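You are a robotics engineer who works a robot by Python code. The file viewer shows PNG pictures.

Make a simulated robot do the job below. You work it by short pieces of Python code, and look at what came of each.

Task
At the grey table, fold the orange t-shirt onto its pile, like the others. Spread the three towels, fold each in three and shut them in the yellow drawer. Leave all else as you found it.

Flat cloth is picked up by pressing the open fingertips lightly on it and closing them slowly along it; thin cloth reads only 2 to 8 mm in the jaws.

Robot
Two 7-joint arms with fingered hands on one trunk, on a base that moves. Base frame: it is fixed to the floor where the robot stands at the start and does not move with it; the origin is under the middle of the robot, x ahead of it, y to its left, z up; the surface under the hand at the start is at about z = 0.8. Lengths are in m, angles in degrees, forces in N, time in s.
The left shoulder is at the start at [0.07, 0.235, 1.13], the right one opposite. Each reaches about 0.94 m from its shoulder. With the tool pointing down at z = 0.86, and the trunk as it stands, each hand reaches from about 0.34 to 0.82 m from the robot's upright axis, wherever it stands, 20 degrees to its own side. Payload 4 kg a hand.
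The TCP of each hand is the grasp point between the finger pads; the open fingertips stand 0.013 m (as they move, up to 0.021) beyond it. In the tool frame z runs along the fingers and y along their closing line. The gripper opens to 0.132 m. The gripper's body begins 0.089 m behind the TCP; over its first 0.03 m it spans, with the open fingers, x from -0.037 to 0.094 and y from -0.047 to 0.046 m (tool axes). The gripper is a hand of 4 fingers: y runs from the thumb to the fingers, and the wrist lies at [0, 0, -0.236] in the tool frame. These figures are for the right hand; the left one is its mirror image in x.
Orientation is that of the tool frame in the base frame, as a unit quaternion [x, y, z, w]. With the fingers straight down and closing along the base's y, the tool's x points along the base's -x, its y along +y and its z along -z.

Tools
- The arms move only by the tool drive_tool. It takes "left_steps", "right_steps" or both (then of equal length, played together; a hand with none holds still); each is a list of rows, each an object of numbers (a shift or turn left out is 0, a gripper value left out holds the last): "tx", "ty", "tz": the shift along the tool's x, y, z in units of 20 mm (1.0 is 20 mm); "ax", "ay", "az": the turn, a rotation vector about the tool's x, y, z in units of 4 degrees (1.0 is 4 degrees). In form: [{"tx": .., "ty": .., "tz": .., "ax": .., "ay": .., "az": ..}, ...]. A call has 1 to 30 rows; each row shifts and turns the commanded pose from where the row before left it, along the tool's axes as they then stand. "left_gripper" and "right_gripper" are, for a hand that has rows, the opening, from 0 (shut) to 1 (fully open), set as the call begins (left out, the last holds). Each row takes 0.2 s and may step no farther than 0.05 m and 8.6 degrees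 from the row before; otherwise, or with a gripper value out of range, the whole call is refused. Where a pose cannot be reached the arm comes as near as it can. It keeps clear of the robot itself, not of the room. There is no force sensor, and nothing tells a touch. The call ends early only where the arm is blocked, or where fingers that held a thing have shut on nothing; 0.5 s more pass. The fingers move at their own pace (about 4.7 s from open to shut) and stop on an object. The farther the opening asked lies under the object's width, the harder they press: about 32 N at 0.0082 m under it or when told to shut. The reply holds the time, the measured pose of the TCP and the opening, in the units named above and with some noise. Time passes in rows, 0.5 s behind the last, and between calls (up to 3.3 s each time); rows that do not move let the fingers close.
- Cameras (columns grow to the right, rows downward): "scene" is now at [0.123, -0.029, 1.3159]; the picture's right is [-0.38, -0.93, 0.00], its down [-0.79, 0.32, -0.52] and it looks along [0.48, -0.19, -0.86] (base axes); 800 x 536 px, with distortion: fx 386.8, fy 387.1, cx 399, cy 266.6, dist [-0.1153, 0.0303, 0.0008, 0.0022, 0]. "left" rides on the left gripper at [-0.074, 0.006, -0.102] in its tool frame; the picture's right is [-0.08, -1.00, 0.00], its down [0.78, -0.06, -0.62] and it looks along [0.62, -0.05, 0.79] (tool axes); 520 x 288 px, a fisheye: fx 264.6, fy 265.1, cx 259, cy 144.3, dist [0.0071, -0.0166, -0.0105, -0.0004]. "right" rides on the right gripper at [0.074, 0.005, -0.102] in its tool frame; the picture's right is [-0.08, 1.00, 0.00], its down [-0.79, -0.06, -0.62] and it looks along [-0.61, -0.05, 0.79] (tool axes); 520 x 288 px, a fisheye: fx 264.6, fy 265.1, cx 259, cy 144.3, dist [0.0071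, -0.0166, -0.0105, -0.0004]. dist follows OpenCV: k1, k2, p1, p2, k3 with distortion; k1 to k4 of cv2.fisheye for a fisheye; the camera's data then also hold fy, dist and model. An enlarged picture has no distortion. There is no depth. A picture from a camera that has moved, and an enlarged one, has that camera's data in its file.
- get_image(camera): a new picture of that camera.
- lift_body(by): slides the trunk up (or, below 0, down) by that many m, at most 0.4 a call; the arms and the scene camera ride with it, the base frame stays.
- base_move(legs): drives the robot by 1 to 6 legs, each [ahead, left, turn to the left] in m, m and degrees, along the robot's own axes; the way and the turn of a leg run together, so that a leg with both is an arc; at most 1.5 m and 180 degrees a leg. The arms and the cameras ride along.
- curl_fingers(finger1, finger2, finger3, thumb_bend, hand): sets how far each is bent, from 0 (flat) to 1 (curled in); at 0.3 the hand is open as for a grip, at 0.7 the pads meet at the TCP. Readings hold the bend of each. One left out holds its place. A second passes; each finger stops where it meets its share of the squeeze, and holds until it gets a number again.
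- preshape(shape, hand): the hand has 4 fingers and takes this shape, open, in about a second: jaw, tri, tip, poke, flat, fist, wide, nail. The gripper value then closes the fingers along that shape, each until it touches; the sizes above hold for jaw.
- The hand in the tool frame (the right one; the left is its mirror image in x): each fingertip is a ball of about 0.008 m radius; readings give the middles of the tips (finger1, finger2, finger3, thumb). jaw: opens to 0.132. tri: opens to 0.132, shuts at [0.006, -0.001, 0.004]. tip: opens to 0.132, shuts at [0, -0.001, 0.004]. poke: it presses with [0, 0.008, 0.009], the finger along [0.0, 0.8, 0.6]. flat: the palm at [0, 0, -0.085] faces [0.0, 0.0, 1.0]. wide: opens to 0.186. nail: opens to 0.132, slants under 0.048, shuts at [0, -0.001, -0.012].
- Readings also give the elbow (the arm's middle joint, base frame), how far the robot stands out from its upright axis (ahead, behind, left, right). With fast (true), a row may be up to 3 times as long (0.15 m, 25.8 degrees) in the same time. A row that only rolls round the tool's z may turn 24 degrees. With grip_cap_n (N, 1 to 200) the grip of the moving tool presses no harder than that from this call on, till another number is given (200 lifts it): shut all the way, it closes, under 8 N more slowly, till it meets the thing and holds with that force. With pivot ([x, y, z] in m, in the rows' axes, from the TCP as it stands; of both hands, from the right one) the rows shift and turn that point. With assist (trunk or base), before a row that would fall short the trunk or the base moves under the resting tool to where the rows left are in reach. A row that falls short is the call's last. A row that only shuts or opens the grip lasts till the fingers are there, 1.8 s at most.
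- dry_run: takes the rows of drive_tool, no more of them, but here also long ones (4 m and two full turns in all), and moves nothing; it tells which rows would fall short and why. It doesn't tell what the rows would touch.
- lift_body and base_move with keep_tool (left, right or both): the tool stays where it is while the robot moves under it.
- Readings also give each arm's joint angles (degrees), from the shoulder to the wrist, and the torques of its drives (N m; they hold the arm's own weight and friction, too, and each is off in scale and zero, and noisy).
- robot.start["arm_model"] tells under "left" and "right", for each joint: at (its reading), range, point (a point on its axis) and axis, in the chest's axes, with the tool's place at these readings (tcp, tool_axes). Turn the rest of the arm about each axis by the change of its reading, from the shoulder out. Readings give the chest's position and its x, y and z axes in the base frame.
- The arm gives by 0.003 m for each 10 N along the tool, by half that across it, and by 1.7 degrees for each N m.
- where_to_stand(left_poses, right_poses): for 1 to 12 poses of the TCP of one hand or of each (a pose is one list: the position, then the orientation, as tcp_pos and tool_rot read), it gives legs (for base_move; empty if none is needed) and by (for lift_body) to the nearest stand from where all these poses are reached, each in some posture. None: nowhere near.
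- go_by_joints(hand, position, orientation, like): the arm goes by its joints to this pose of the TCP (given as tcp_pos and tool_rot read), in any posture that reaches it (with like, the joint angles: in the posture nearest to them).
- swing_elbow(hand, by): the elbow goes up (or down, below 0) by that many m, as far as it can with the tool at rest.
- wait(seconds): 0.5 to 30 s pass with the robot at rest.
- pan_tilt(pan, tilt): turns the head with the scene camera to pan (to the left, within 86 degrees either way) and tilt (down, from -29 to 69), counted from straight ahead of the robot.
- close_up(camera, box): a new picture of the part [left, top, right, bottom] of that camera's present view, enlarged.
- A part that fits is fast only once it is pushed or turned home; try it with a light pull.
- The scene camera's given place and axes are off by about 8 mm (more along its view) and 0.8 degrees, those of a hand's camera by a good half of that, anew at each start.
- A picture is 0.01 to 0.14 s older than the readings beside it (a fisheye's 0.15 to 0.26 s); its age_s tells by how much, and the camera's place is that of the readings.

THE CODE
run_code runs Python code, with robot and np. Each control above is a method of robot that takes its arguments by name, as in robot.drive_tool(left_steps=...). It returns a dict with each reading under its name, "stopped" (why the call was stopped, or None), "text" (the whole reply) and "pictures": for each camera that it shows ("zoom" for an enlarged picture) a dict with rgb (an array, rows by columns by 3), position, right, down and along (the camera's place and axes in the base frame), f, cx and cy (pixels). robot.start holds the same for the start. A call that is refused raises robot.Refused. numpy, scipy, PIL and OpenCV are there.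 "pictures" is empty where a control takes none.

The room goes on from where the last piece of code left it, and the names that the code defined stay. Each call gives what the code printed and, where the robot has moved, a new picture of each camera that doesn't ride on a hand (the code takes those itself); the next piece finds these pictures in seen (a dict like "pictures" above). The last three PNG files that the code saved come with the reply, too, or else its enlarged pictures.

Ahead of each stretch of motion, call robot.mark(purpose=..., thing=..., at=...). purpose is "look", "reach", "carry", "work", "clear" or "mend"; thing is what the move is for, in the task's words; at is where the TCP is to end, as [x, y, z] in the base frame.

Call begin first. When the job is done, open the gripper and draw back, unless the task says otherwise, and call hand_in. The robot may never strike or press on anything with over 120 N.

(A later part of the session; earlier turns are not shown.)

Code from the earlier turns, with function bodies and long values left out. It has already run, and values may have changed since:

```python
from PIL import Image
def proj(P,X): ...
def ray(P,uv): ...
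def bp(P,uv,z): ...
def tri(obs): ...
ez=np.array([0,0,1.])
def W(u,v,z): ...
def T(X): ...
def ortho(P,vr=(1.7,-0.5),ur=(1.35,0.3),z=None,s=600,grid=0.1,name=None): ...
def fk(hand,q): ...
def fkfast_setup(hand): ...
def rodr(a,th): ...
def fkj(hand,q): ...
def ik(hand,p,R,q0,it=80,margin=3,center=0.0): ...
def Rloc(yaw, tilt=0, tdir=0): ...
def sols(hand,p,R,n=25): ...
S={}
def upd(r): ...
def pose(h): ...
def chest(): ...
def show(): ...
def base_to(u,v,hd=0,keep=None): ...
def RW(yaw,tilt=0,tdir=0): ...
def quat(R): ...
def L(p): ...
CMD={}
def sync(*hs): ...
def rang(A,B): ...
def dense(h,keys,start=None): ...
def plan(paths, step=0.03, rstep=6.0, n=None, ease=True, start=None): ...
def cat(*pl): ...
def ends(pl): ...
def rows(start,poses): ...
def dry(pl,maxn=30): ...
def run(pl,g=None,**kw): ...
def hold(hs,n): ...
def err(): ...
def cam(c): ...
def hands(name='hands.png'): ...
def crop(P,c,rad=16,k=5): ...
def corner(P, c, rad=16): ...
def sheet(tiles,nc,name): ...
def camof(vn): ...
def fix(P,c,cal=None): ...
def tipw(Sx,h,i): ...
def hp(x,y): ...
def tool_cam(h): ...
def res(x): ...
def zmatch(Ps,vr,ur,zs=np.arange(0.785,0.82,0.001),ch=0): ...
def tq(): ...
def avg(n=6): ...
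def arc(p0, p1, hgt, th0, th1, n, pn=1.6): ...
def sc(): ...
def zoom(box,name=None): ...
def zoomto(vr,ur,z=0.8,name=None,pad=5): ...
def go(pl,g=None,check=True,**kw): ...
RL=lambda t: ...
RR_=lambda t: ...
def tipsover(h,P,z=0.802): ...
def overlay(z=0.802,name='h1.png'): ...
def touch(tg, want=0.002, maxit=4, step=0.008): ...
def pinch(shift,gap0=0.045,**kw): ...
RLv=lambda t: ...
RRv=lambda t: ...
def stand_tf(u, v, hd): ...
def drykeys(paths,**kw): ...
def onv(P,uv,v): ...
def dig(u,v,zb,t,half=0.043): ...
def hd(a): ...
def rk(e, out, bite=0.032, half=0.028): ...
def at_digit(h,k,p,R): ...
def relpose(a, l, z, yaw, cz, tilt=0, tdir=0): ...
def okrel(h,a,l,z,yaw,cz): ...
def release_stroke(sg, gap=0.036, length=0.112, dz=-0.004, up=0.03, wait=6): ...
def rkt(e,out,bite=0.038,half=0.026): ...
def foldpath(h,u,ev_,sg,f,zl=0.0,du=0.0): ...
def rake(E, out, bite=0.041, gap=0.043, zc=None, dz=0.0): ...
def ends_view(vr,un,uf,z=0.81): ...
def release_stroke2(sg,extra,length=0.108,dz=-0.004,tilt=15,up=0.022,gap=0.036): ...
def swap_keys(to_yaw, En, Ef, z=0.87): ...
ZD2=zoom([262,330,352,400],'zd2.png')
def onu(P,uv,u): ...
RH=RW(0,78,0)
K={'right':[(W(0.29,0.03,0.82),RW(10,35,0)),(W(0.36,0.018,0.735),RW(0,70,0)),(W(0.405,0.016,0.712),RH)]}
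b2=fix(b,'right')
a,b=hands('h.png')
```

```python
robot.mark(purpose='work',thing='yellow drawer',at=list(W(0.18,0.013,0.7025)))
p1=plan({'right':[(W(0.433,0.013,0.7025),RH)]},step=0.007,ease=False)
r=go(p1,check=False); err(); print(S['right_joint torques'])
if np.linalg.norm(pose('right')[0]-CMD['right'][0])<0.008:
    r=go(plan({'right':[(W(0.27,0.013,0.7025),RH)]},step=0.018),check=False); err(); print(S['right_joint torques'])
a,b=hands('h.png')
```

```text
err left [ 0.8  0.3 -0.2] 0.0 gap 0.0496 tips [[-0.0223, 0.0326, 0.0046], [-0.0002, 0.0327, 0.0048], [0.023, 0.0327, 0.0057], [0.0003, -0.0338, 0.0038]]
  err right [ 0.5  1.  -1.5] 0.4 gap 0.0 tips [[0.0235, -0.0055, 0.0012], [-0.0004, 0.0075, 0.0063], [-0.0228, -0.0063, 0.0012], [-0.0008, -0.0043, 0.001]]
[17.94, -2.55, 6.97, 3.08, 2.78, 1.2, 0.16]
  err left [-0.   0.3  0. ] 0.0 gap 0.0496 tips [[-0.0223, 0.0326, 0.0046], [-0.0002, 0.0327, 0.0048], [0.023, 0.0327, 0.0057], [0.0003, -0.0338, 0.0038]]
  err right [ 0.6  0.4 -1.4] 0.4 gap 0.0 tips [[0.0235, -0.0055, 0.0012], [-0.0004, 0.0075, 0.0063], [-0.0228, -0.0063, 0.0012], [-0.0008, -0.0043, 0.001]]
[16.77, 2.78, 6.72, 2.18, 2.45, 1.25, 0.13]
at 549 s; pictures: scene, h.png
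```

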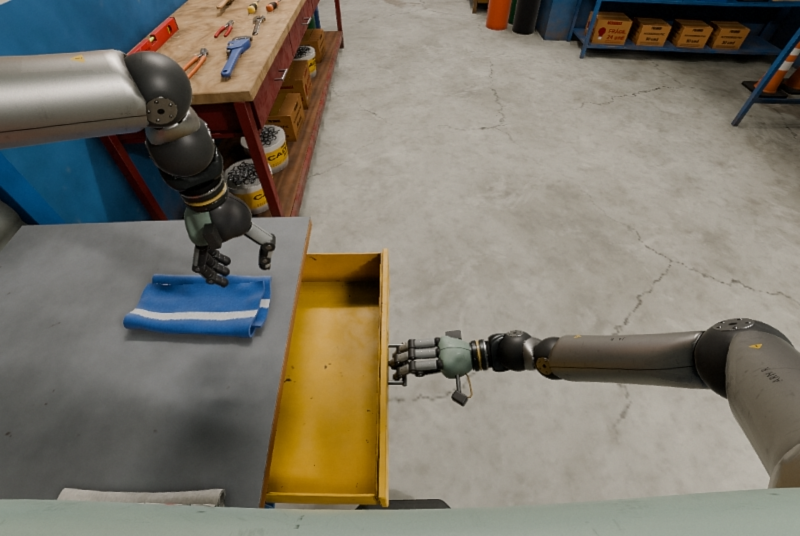

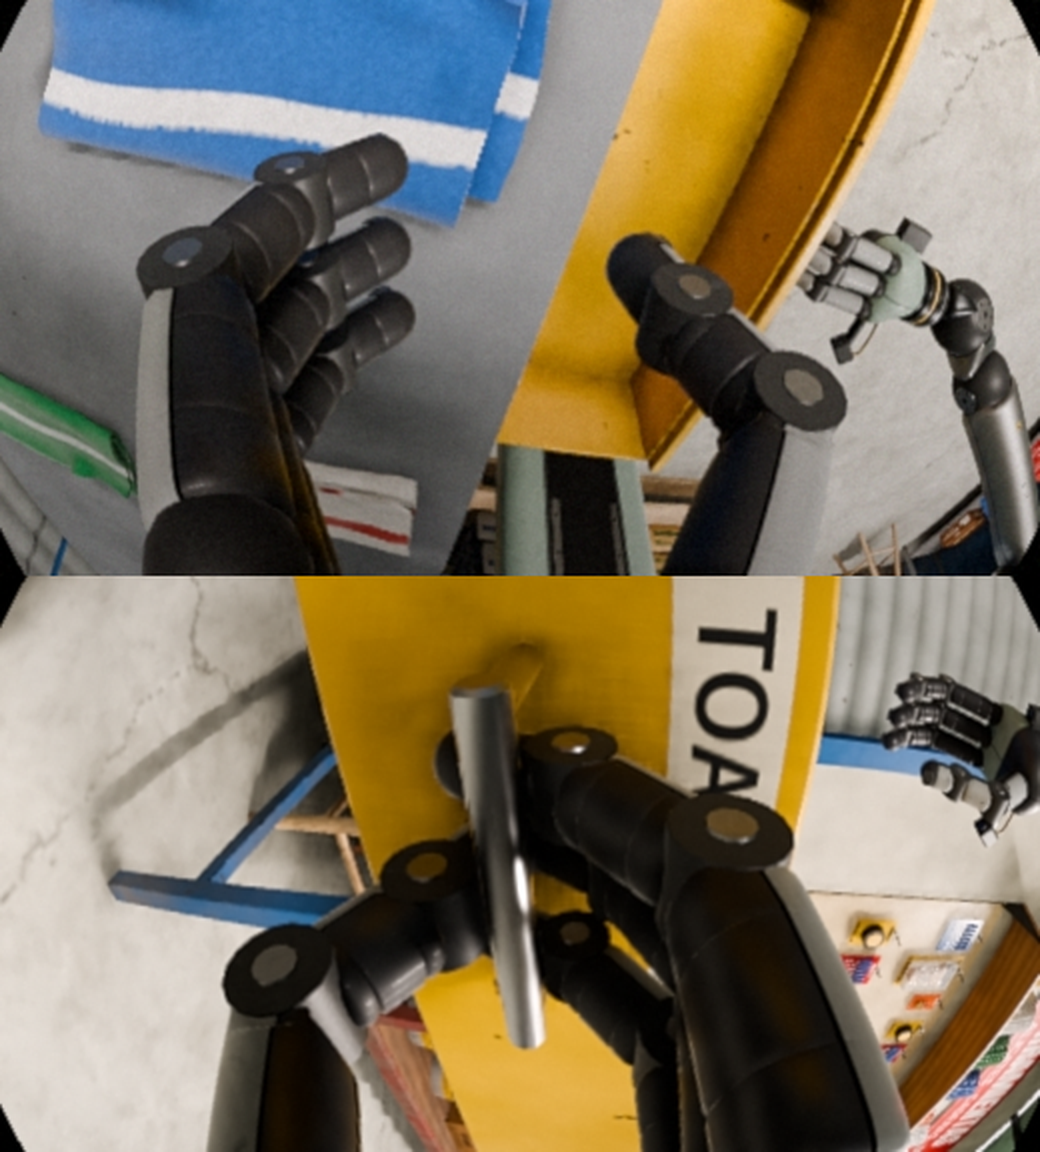

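```python
for u in [0.24,0.215,0.19]:
    r=go(plan({'right':[(W(u,0.013,0.7025),RH)]},step=0.015,ease=False),check=False)
    e=T(pose('right')[0]-CMD['right'][0]); print(u,(e*1000).round(1),S['right_fingertips'],S['right_joint torques'])
    if e[0]>0.002: break
a,b=hands('h.png')
Z=zoomto((-0.26,0.28),(0.15,0.52),0.70,'z.png',10)
```

```text
0.24 [-0.3  0.6 -1.4] [[0.0235, -0.0055, 0.0012], [-0.0004, 0.0075, 0.0063], [-0.0228, -0.0063, 0.0012], [-0.0008, -0.0043, 0.001]] [16.68, 3.17, 6.73, 1.98, 2.44, 1.25, 0.15]
0.215 [-0.2  0.5 -1.4] [[0.0235, -0.0055, 0.0012], [-0.0004, 0.0075, 0.0063], [-0.0228, -0.0063, 0.0012], [-0.0008, -0.0043, 0.001]] [17.01, 3.53, 7.02, 1.46, 2.55, 1.22, 0.13]
0.19 [-0.4  0.6 -1.4] [[0.0235, -0.0055, 0.0012], [-0.0004, 0.0075, 0.0063], [-0.0228, -0.0063, 0.0012], [-0.0008, -0.0043, 0.001]] [17.02, 4.05, 7.1, 1.1, 2.62, 1.19, 0.12]
at 552 s; pictures: scene, h.png, z.png
```

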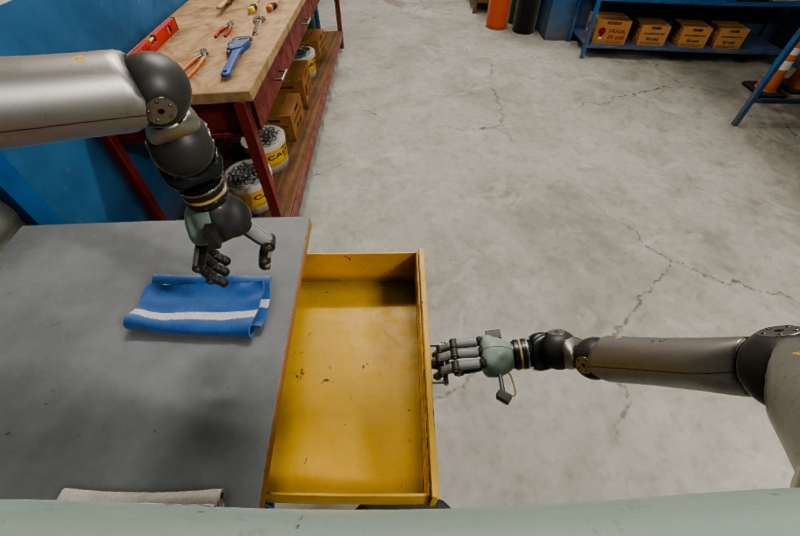

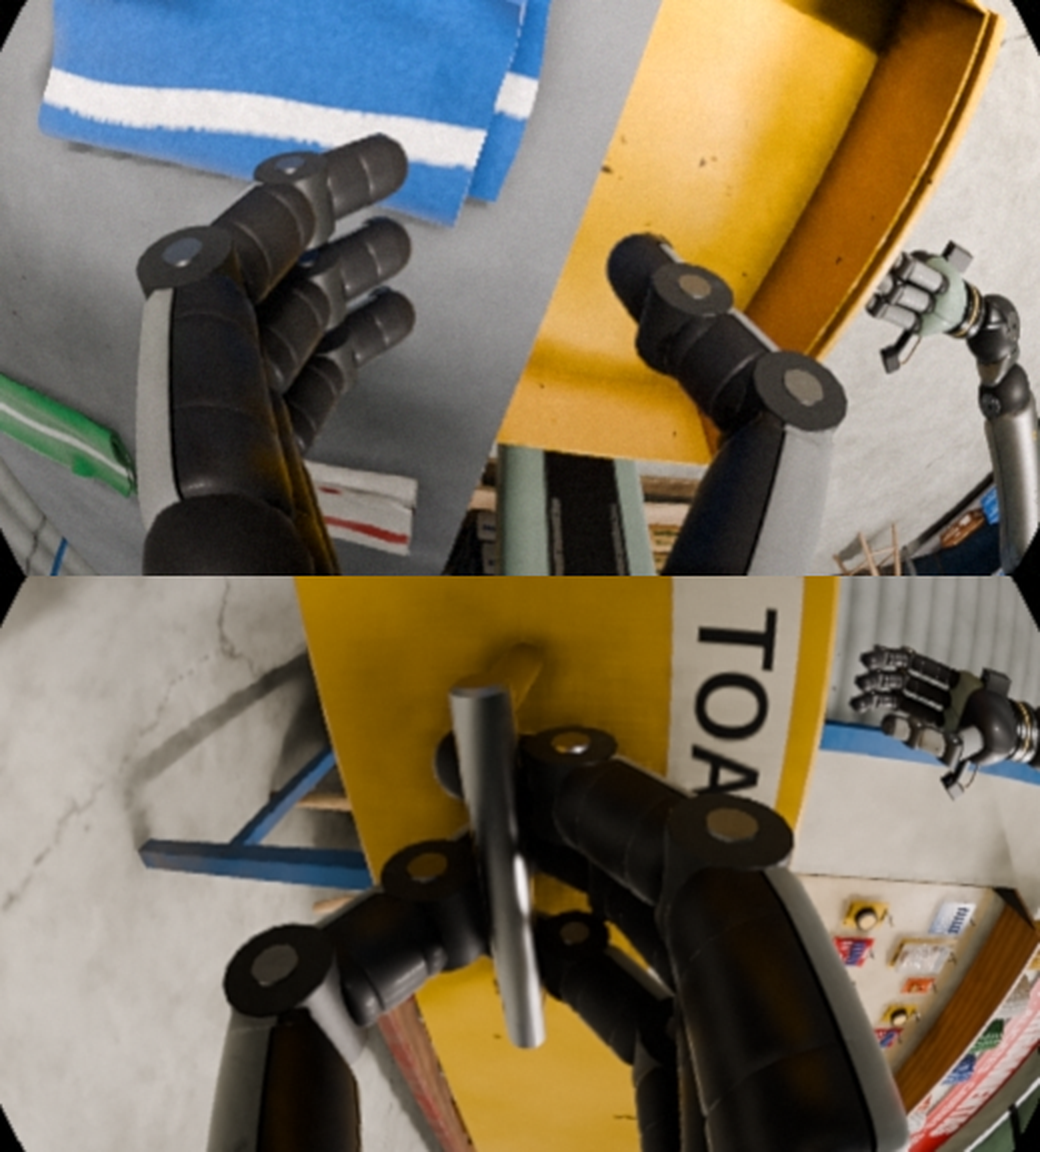

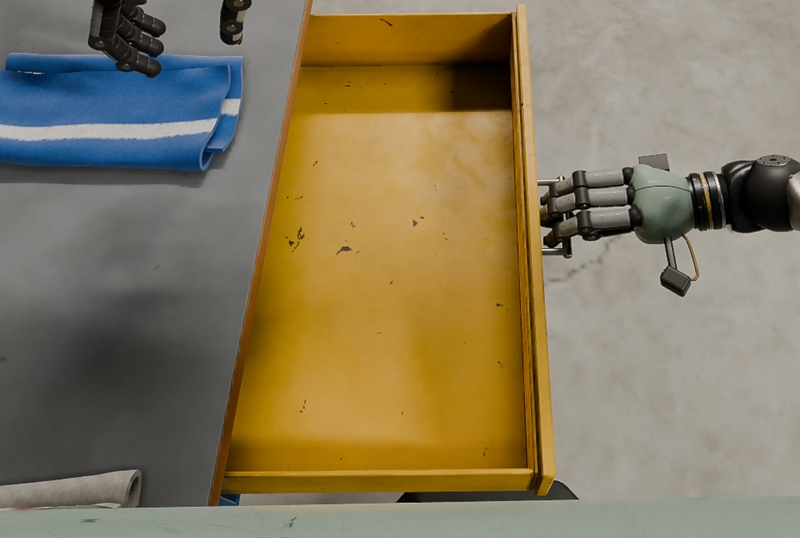

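```python
for u in [0.172,0.155,0.138]:
    r=go(plan({'right':[(W(u,0.013,0.7025),RH)]},step=0.01,ease=False),check=False)
    e=T(pose('right')[0]-CMD['right'][0]); print(u,(e*1000).round(1),S['right_fingertips'],S['right_joint torques'])
    if e[0]>0.0015: break
a,b=hands('h.png')
ZDo=zoomto((-0.26,0.28),(0.12,0.52),0.70,'z.png',10)
```

```text
0.172 [ 0.2  0.6 -1.7] [[0.0235, -0.0055, 0.0012], [-0.0004, 0.0075, 0.0063], [-0.0228, -0.0063, 0.0012], [-0.0008, -0.0043, 0.001]] [16.95, 5.15, 7.04, 1.07, 2.64, 1.22, 0.14]
0.155 [ 0.3  0.8 -1.6] [[0.0235, -0.0055, 0.0012], [-0.0004, 0.0075, 0.0063], [-0.0228, -0.0063, 0.0012], [-0.0008, -0.0043, 0.001]] [16.97, 5.26, 6.76, 0.58, 2.63, 1.17, 0.19]
0.138 [ 0.   0.5 -1.8] [[0.0235, -0.0055, 0.0012], [-0.0004, 0.0075, 0.0063], [-0.0228, -0.0063, 0.0012], [-0.0008, -0.0043, 0.001]] [17.21, 5.72, 6.79, 0.41, 2.59, 1.17, 0.14]
at 554 s; pictures: scene, h.png, z.png
```

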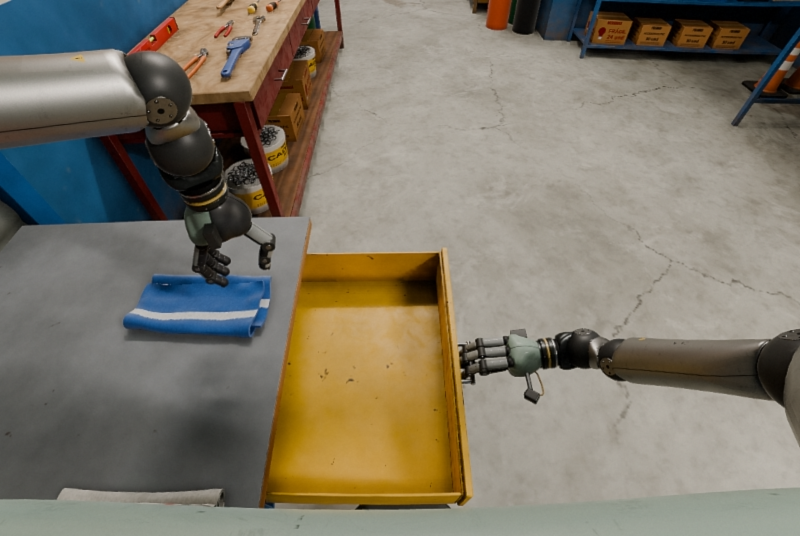

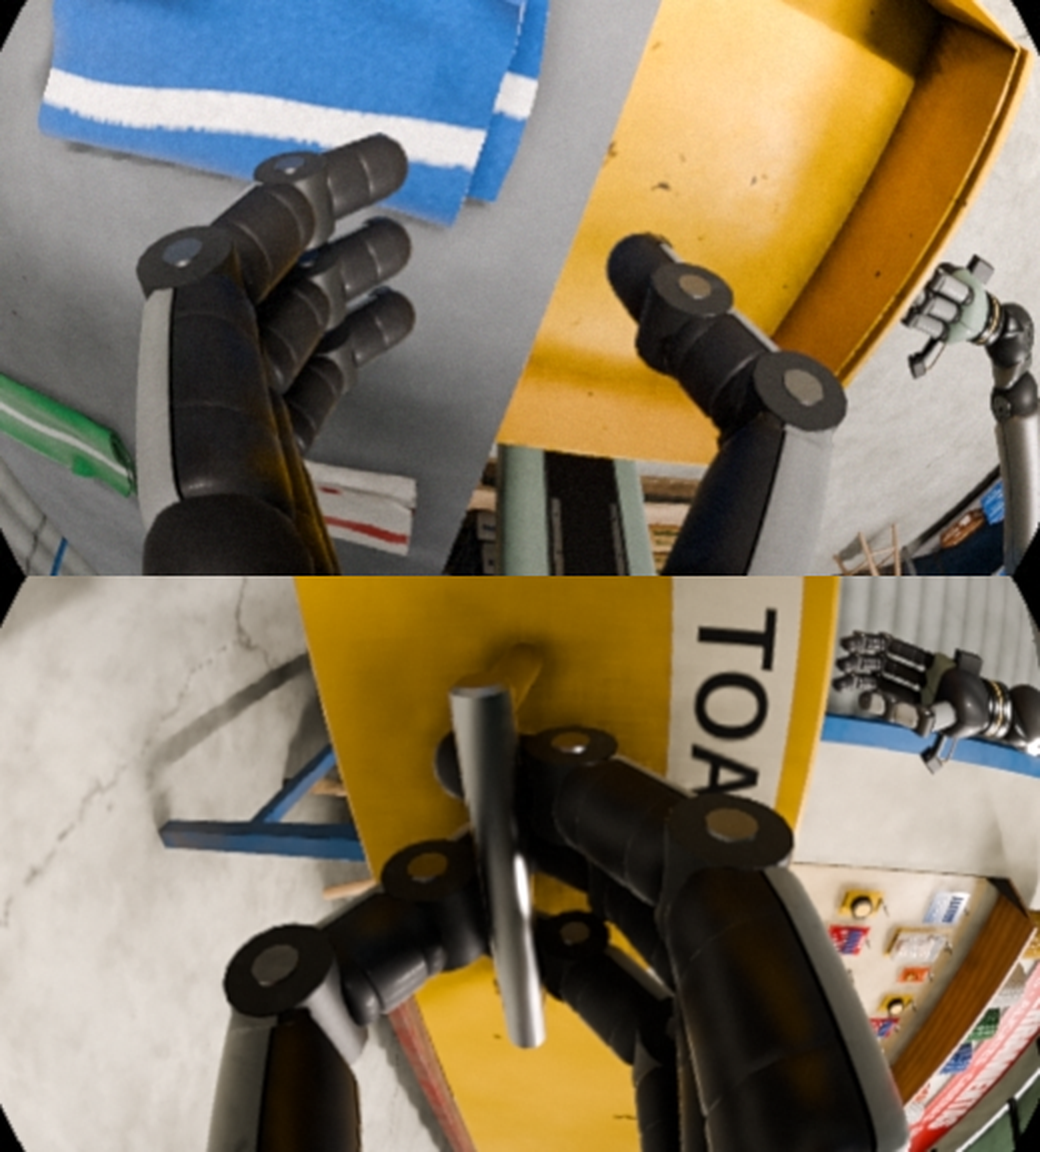

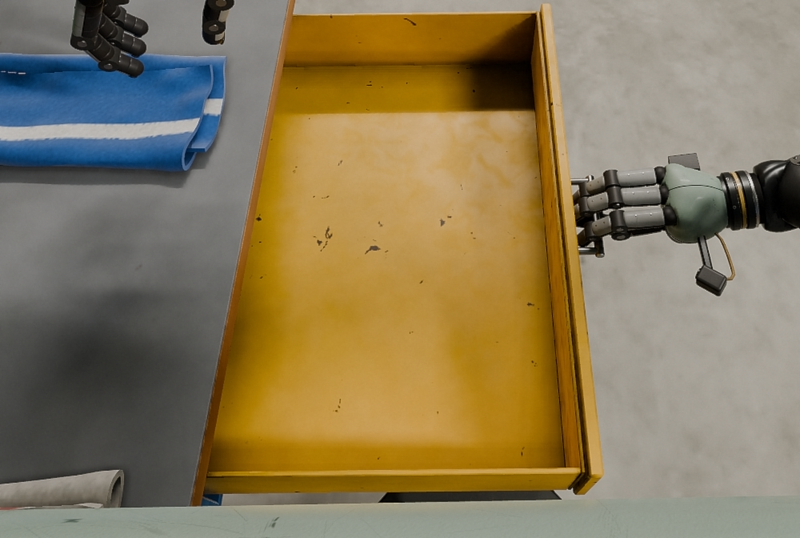

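```python
a_=fix(a,'left')
for nm,p,q in [('mark1',(374,249),(661,186)),('mark2',(443,222),(757,180)),('mark3',(328,236),(612,151)),('floor corner',(531,62),(944,18)),('rim corner',(536,13),(1016,50))]:
    X,e=tri([(ZDo,[p]),(a_,[hp(*q)])]); print(nm,T(X),np.round(e,4))
for nm,p in [('near rim inner R',(580,468)),('near rim inner L',(210,472)),('near rim outer',(400,477)),('front panel outer near',(603,474))]: print(nm,T(bp(ZDo,[p],0.762)[0]))
```

```text
mark1 [0.3681 0.0318 0.6522] [0.0019 0.0019]
mark2 [0.2897 0.0004 0.6541] [0. 0.]
mark3 [0.4202 0.015  0.6522] [0.0002 0.0002]
floor corner [ 0.1757 -0.2197  0.6593] [0.002 0.002]
rim corner [ 0.1752 -0.2235  0.7553] [0.0018 0.0018]
near rim inner R [0.1738 0.2571 0.762 ]
near rim inner L [0.4693 0.2577 0.762 ]
near rim outer [0.3172 0.2622 0.762 ]
front panel outer near [0.156  0.2614 0.762 ]
at 554 s; pictures: none, as the robot has not moved
```

```python
robot.mark(purpose='clear',thing='yellow drawer',at=list(W(0.085,0.013,0.715)))
go({'right':[CMD['right']]*6},g={'right':0.05},check=False)
print(S['right_finger_gap'])
robot.mark(purpose='reach',thing='blue towel',at=list(W(0.57,0.0,0.82)))
K={'right':[(W(0.095,0.013,0.712),RH),(W(0.08,0.005,0.79),RW(10,55,0)),(W(0.15,-0.04,0.875),RW(35,20,0)),(W(0.252,-0.089,0.895),RW(55))],
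   'left':[(W(0.515,-0.053,0.928),RW(11)),(W(0.48,-0.09,0.92),RW(25)),(W(0.43,-0.14,0.905),RW(42)),(W(0.38,-0.184,0.895),RW(55))]}
go(plan(K,step=0.03,rstep=8))
r=base_to(0.26,0.467,-55); print(r['stopped']); sync('left','right'); show()
a,b=overlay(0.81,'h.png')
Ps={'left':a,'right':b}
Image.fromarray(np.vstack([ortho(a,(0.08,-0.14),(0.81,0.66),0.812,s=3000,grid=0.02),ortho(b,(0.08,-0.14),(0.64,0.49),0.812,s=3000,grid=0.02)])).save('o1.png')
```

```text
0.0499
None
t 563.1 base uv [0.2657 0.4698] hd -54.9 chest z 1.2174 out [0.72, 0.29, 0.36, 0.31]
  left [0.7316 0.0011 0.8949] y [0. 1. 0.] z [ 0.  0. -1.] gap 0.0496 q [101.0, 10.6, -116.2, 61.5, -73.5, 20.6, -73.8] elb [0.72 0.29 1.27]
  right [0.5721 0.0051 0.8938] y [-0.  1. -0.] z [ 0. -0. -1.] gap 0.0499 q [109.1, 4.9, -121.2, 84.8, -62.1, 21.2, 25.2] elb [0.3  0.   1.32]
at 563 s; pictures: scene, h.png, o1.png
```

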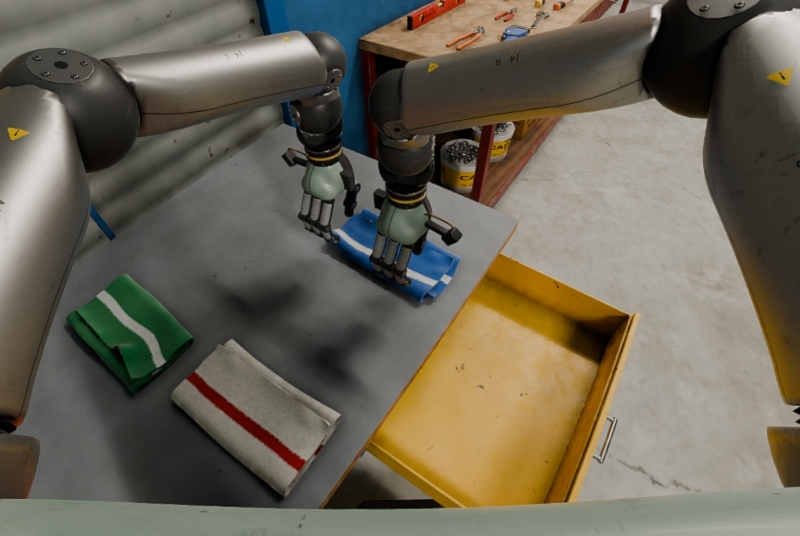

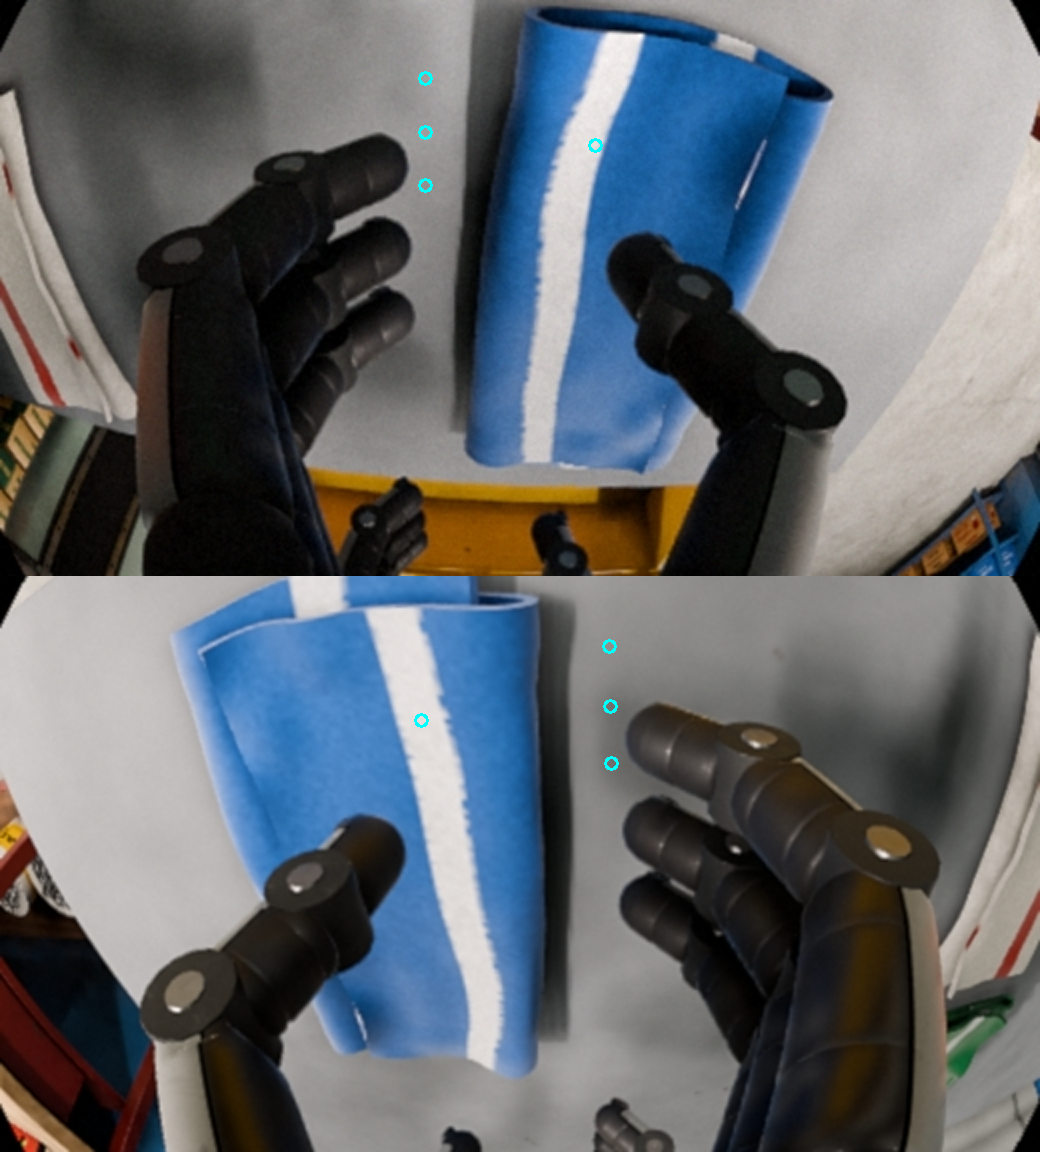

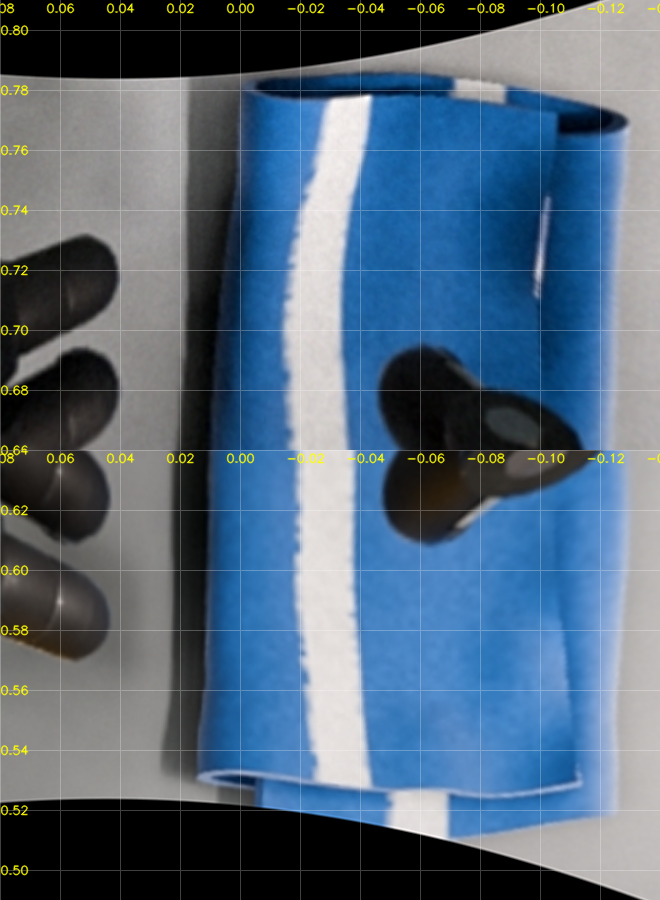

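```python
import inspect
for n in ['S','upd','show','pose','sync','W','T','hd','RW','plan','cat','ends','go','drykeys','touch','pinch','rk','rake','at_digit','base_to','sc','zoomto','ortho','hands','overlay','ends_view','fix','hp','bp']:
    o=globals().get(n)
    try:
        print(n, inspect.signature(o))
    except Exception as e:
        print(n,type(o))
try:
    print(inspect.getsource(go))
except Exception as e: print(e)
P=sc()
print(type(P))
```

```text
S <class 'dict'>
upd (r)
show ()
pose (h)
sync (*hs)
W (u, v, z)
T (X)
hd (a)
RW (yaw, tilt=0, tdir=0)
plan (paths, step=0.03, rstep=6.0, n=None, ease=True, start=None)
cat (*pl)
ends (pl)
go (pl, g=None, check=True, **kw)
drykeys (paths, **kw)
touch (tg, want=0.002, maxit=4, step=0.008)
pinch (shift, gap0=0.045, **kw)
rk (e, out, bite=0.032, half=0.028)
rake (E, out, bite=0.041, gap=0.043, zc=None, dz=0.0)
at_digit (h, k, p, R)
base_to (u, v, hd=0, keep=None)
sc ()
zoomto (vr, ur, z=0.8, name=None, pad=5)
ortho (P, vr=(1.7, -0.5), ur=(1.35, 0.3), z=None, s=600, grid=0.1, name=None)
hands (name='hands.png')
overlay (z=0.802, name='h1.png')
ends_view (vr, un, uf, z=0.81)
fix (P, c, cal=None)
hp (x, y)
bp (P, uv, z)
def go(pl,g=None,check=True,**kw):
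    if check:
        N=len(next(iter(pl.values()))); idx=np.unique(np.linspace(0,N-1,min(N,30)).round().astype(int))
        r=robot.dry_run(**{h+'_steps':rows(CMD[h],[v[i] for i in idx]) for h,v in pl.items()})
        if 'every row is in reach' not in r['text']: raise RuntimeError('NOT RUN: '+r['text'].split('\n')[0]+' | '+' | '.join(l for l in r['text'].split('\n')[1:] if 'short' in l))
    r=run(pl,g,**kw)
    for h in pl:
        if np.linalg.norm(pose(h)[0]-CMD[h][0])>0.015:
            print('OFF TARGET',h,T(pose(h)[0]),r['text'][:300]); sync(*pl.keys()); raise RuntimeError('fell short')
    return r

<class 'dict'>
at 563 s; pictures: none, as the robot has not moved
```

```python
P=sc()
from PIL import Image
Image.fromarray(P['rgb']).save('scene.png')
hands('hands.png')
show()
print({k:(v if not isinstance(v,dict) else '...') for k,v in S.items() if k not in('text','pictures')})
```

```text
t 563.1 base uv [0.2657 0.4698] hd -54.9 chest z 1.2174 out [0.72, 0.29, 0.36, 0.31]
  left [0.7316 0.0011 0.8949] y [0. 1. 0.] z [ 0.  0. -1.] gap 0.0496 q [101.0, 10.6, -116.2, 61.5, -73.5, 20.6, -73.8] elb [0.72 0.29 1.27]
  right [0.5721 0.0051 0.8938] y [-0.  1. -0.] z [ 0. -0. -1.] gap 0.0499 q [109.1, 4.9, -121.2, 84.8, -62.1, 21.2, 25.2] elb [0.3  0.   1.32]
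{'stopped': None, 'time': 563.1, 'left_tcp_pos': [0.6929, -0.2347, 0.8949], 'left_tool_rot': [0.164, 0.986, 0.001, 0.002], 'left_finger_gap': 0.0496, 'left_shape': 'jaw', 'left_bend': [0.55, 0.55, 0.55, 0.55], 'left_fingertips': [[-0.0223, 0.0326, 0.0046], [-0.0002, 0.0327, 0.0048], [0.023, 0.0327, 0.0057], [0.0003, -0.0338, 0.0038]], 'left_joint angles': [101.0, 10.6, -116.2, 61.5, -73.5, 20.6, -73.8], 'left_joint torques': [35.13, 0.78, 6.59, -3.44, 0.14, 0.16, -0.09], 'left_elbow': [0.775, 0.039, 1.271], 'right_tcp_pos': [0.5432, -0.1795, 0.8938], 'right_tool_rot': [0.163, 0.987, -0.001, 0.001], 'right_finger_gap': 0.0499, 'right_shape': 'jaw', 'right_bend': [0.55, 0.55, 0.55, 0.55], 'right_fingertips': [[0.0229, 0.0328, 0.0047], [0.0003, 0.0333, 0.005], [-0.0231, 0.0336, 0.0054], [0.0003, -0.0356, 0.0037]], 'right_joint angles': [109.1, 4.9, -121.2, 84.8, -62.1, 21.2, 25.2], 'right_joint torques': [21.27, 0.98, 6.19, -3.88, 0.29, 0.08, 0.17], 'right_elbow': [0.284, -0.0959, 1.3171], 'trunk travel left (down, up)': [-0.697, 0.243], 'robot x, y, heading': [0.4029, 0.3591, -73.7], 'stands out': [0.72, 0.29, 0.36, 0.31], 'chest position': [0.3995, 0.3532, 1.2174], 'chest axes': [[0.2824, -0.9593, -0.0046], [0.9593, 0.2824, 0.0005], [0.0008, -0.0045, 1.0]], 'head pan, tilt': [0.0, 52.0], "left joints allow a turn about the tool's z of": [120.0, -250.0], "right joints allow a turn about the tool's z of": [150.0, -210.0], 'right hand out of reach, approached as far as the arm can': 'row 3 (row 3: the arm would meet the other arm; short by 0.008 m and 0.0 degrees)', 'cut short': 'leg 1', 'stopped in row 7 (left hand)': 'the held thing left the tool; the commanded pose is now the measured one'}
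at 563 s; pictures: scene.png, hands.png
```

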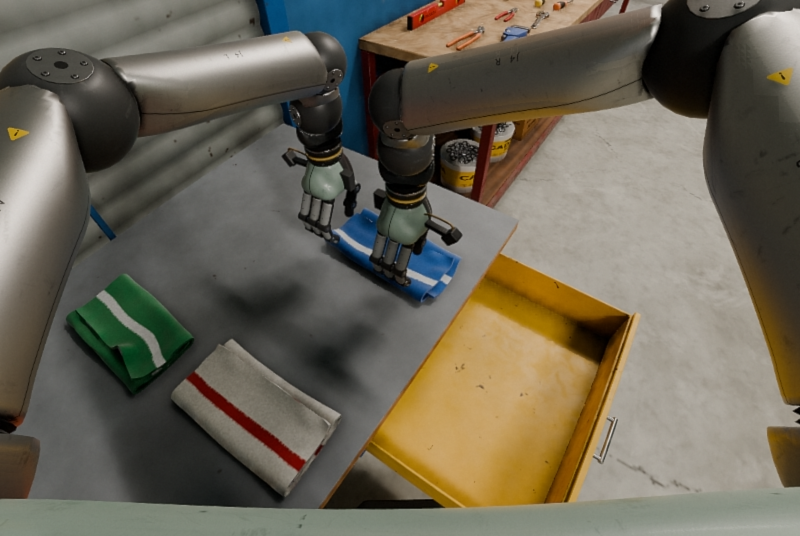

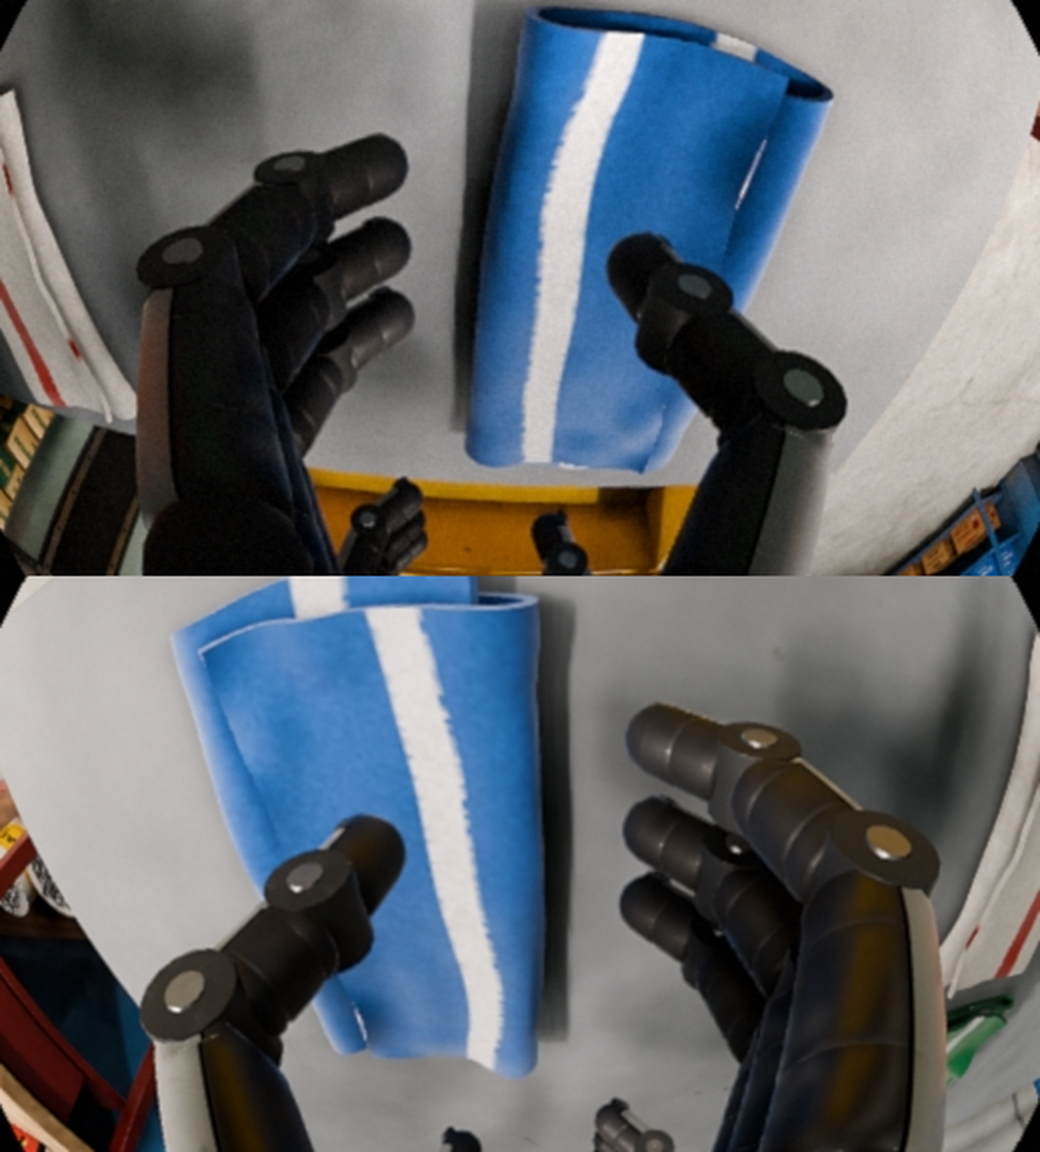

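```python
EB={'left':(0.731,0.003),'right':(0.571,0.011)}
ZC={'left':0.8095,'right':0.8145}
TILT0=5.5
R0=RW(90,TILT0,270)
def over(E,h,dz): # TCP so that the middle finger's tip is 0.018 outside the edge, dz above its table height
    return at_digit(h,1,(E[h][0],E[h][1]+0.018,ZC[h]-0.005+dz),R0)
for h in EB: print(h,T(over(EB,h,0)),T(over(EB,h,0)+R0@np.array(S[h+'_fingertips'][3])))
robot.mark(purpose='reach',thing='blue towel',at=list(map(float,over(EB,'right',0))))
go(plan({h:[(over(EB,h,0.014),R0)] for h in EB},step=0.02))
err()
a,b=overlay(0.802,'h1.png')
```

```text
left [ 0.7308 -0.0111  0.8124] [ 0.7305 -0.0451  0.8119]
right [ 0.5713 -0.0037  0.8177] [ 0.571  -0.0395  0.8174]
  err left [-0.2  0.7  0.1] 0.4 gap 0.0496 tips [[-0.0223, 0.0326, 0.0046], [-0.0002, 0.0327, 0.0048], [0.023, 0.0327, 0.0057], [0.0003, -0.0338, 0.0038]]
  err right [-0.  -0.  -0.1] 0.2 gap 0.0499 tips [[0.0229, 0.0328, 0.0047], [0.0003, 0.0333, 0.005], [-0.0231, 0.0336, 0.0054], [0.0003, -0.0356, 0.0037]]
at 565 s; pictures: scene, h1.png
```

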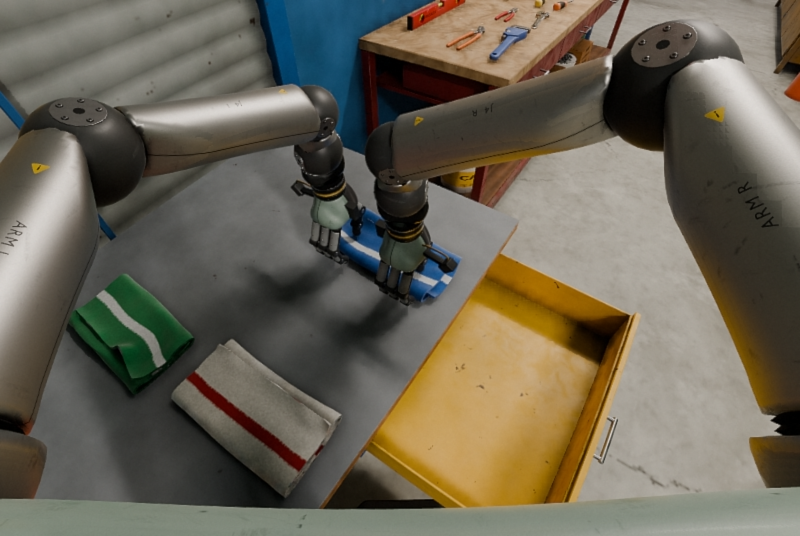

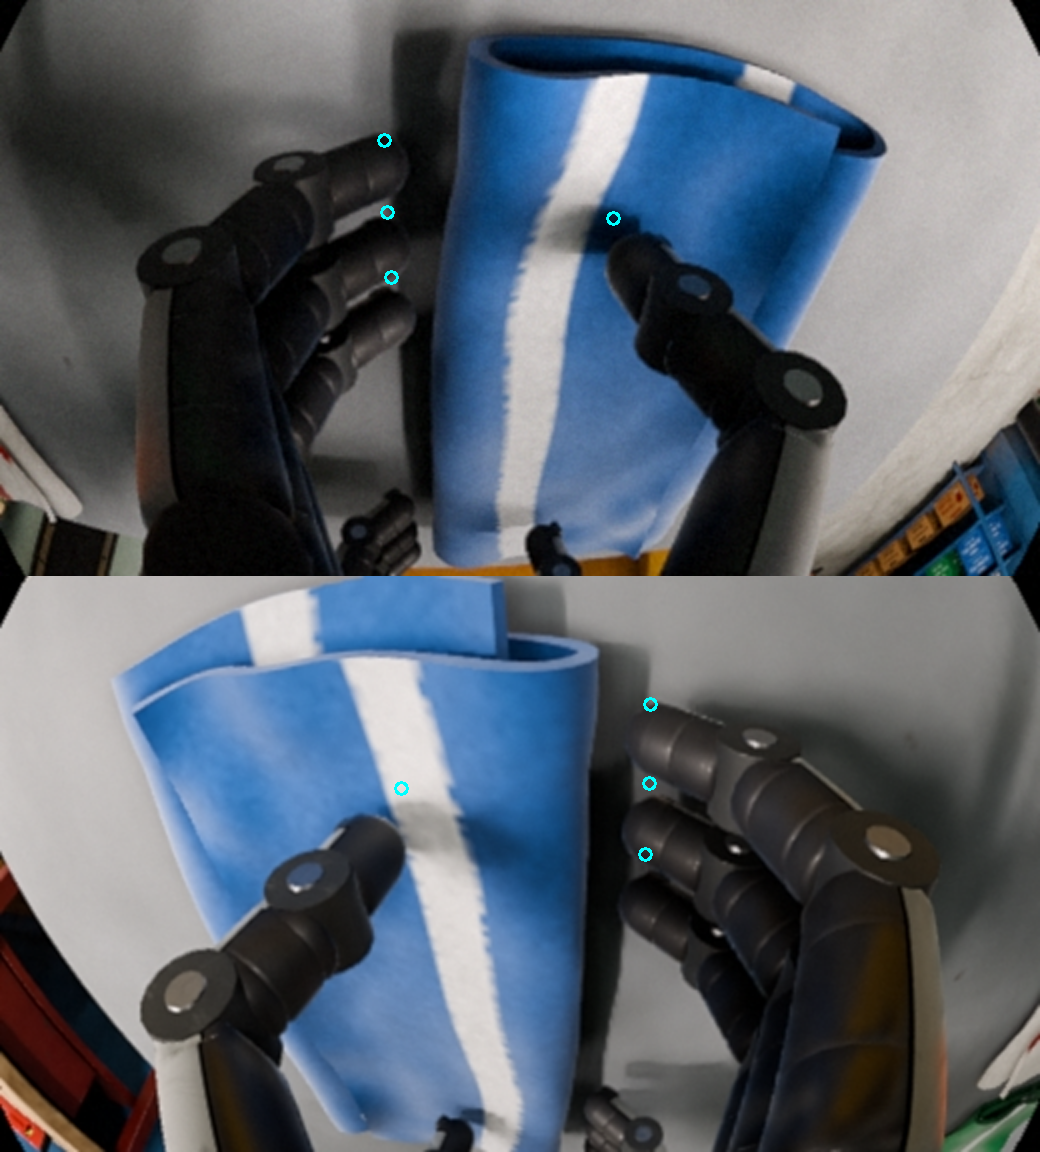

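```python
touch({h:tuple(T(over(EB,h,0))) for h in EB},want=0.0022)
err()
a,b=overlay(0.802,'h1.png')
```

```text
give {'left': (np.float64(2.0), np.float64(0.8144)), 'right': (np.float64(1.8), np.float64(0.8195))}
  err left [0.2 0.1 2. ] 0.3 gap 0.0499 tips [[-0.0223, 0.0326, 0.0046], [-0.0002, 0.0327, 0.0048], [0.023, 0.0327, 0.0057], [-0.0001, -0.0351, 0.0041]]
  err right [0.3 0.3 1.8] 0.1 gap 0.0502 tips [[0.0229, 0.0328, 0.0047], [0.0003, 0.0333, 0.005], [-0.0231, 0.0336, 0.0054], [0.0003, -0.0356, 0.0037]]
at 566 s; pictures: scene, h1.png
```

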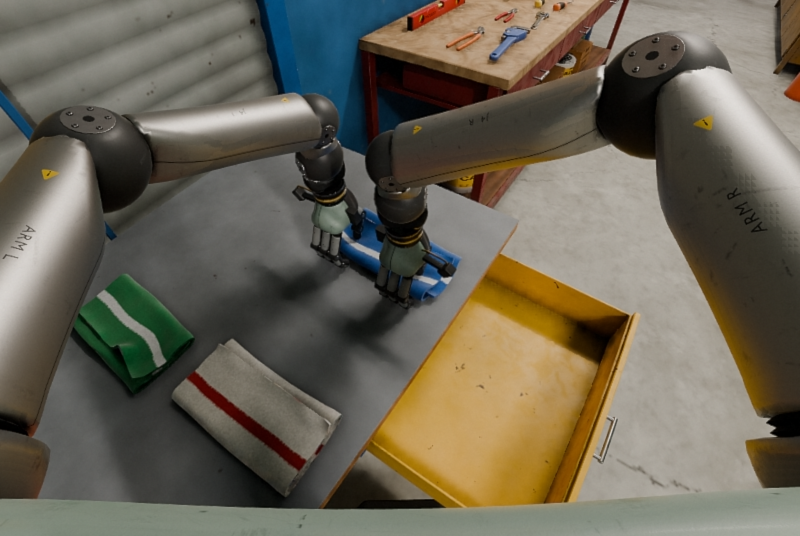

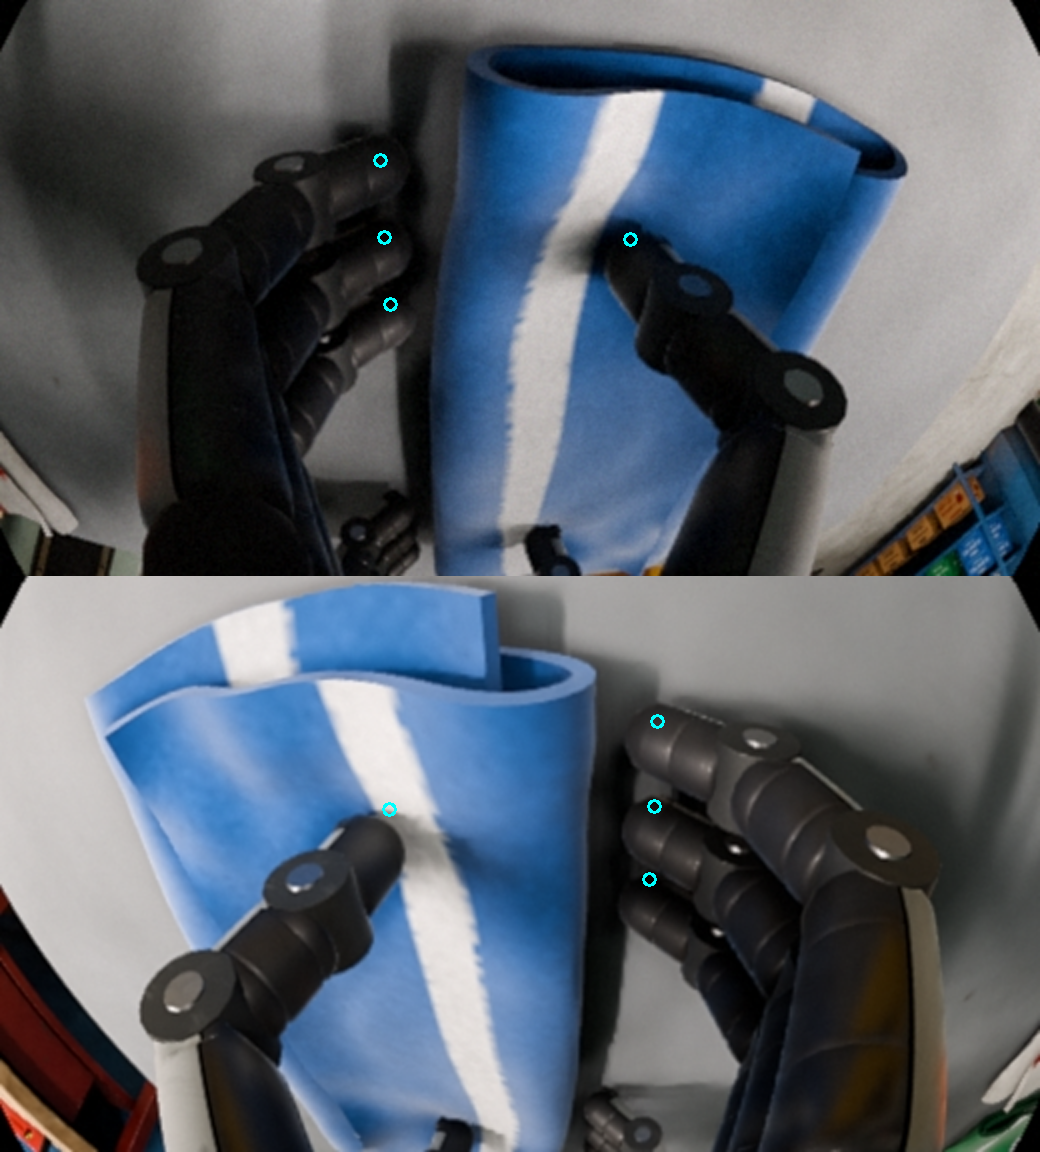

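```python
def scoop(dz,gap0=0.05,gap1=0.013,tilt1=9.0,yaw=90,cap=20):
    n=int(np.ceil((gap0-gap1)/0.028/0.2)); R1=RW(yaw,tilt1,yaw+180); keys={}
    for h in dz:
        p,R=CMD[h]; th=np.array(S[h+'_fingertips'][3]); X=p+R@th+ez*dz[h]
        th1=th+[0,(gap0-gap1)/2,0]
        keys[h]=[(X-R1@th1,R1)]
    pl=plan(keys,n=n,ease=False); pl=cat(pl,{h:[v[-1]]*3 for h,v in pl.items()})
    return go(pl,g={h:0 for h in dz},check=False,grip_cap_n=cap)
robot.mark(purpose='reach',thing='blue towel',at=list(map(float,CMD['right'][0]+W(0,-0.018,0))))
scoop({'left':-0.0002,'right':-0.001})
err()
a,b=hands('h1.png')
```

```text
err left [0.2 1.2 2.5] 0.3 gap 0.009 tips [[-0.023, 0.0046, 0.0053], [-0.001, 0.0127, 0.0057], [0.0229, 0.0059, 0.0061], [0.0004, -0.0216, 0.0035]]
  err right [1.8 1.6 3. ] 0.4 gap 0.0053 tips [[0.0223, 0.0043, 0.0055], [0.0001, 0.0053, 0.0056], [-0.0234, 0.0046, 0.0061], [0.0004, -0.0213, 0.0042]]
at 568 s; pictures: scene, h1.png
```

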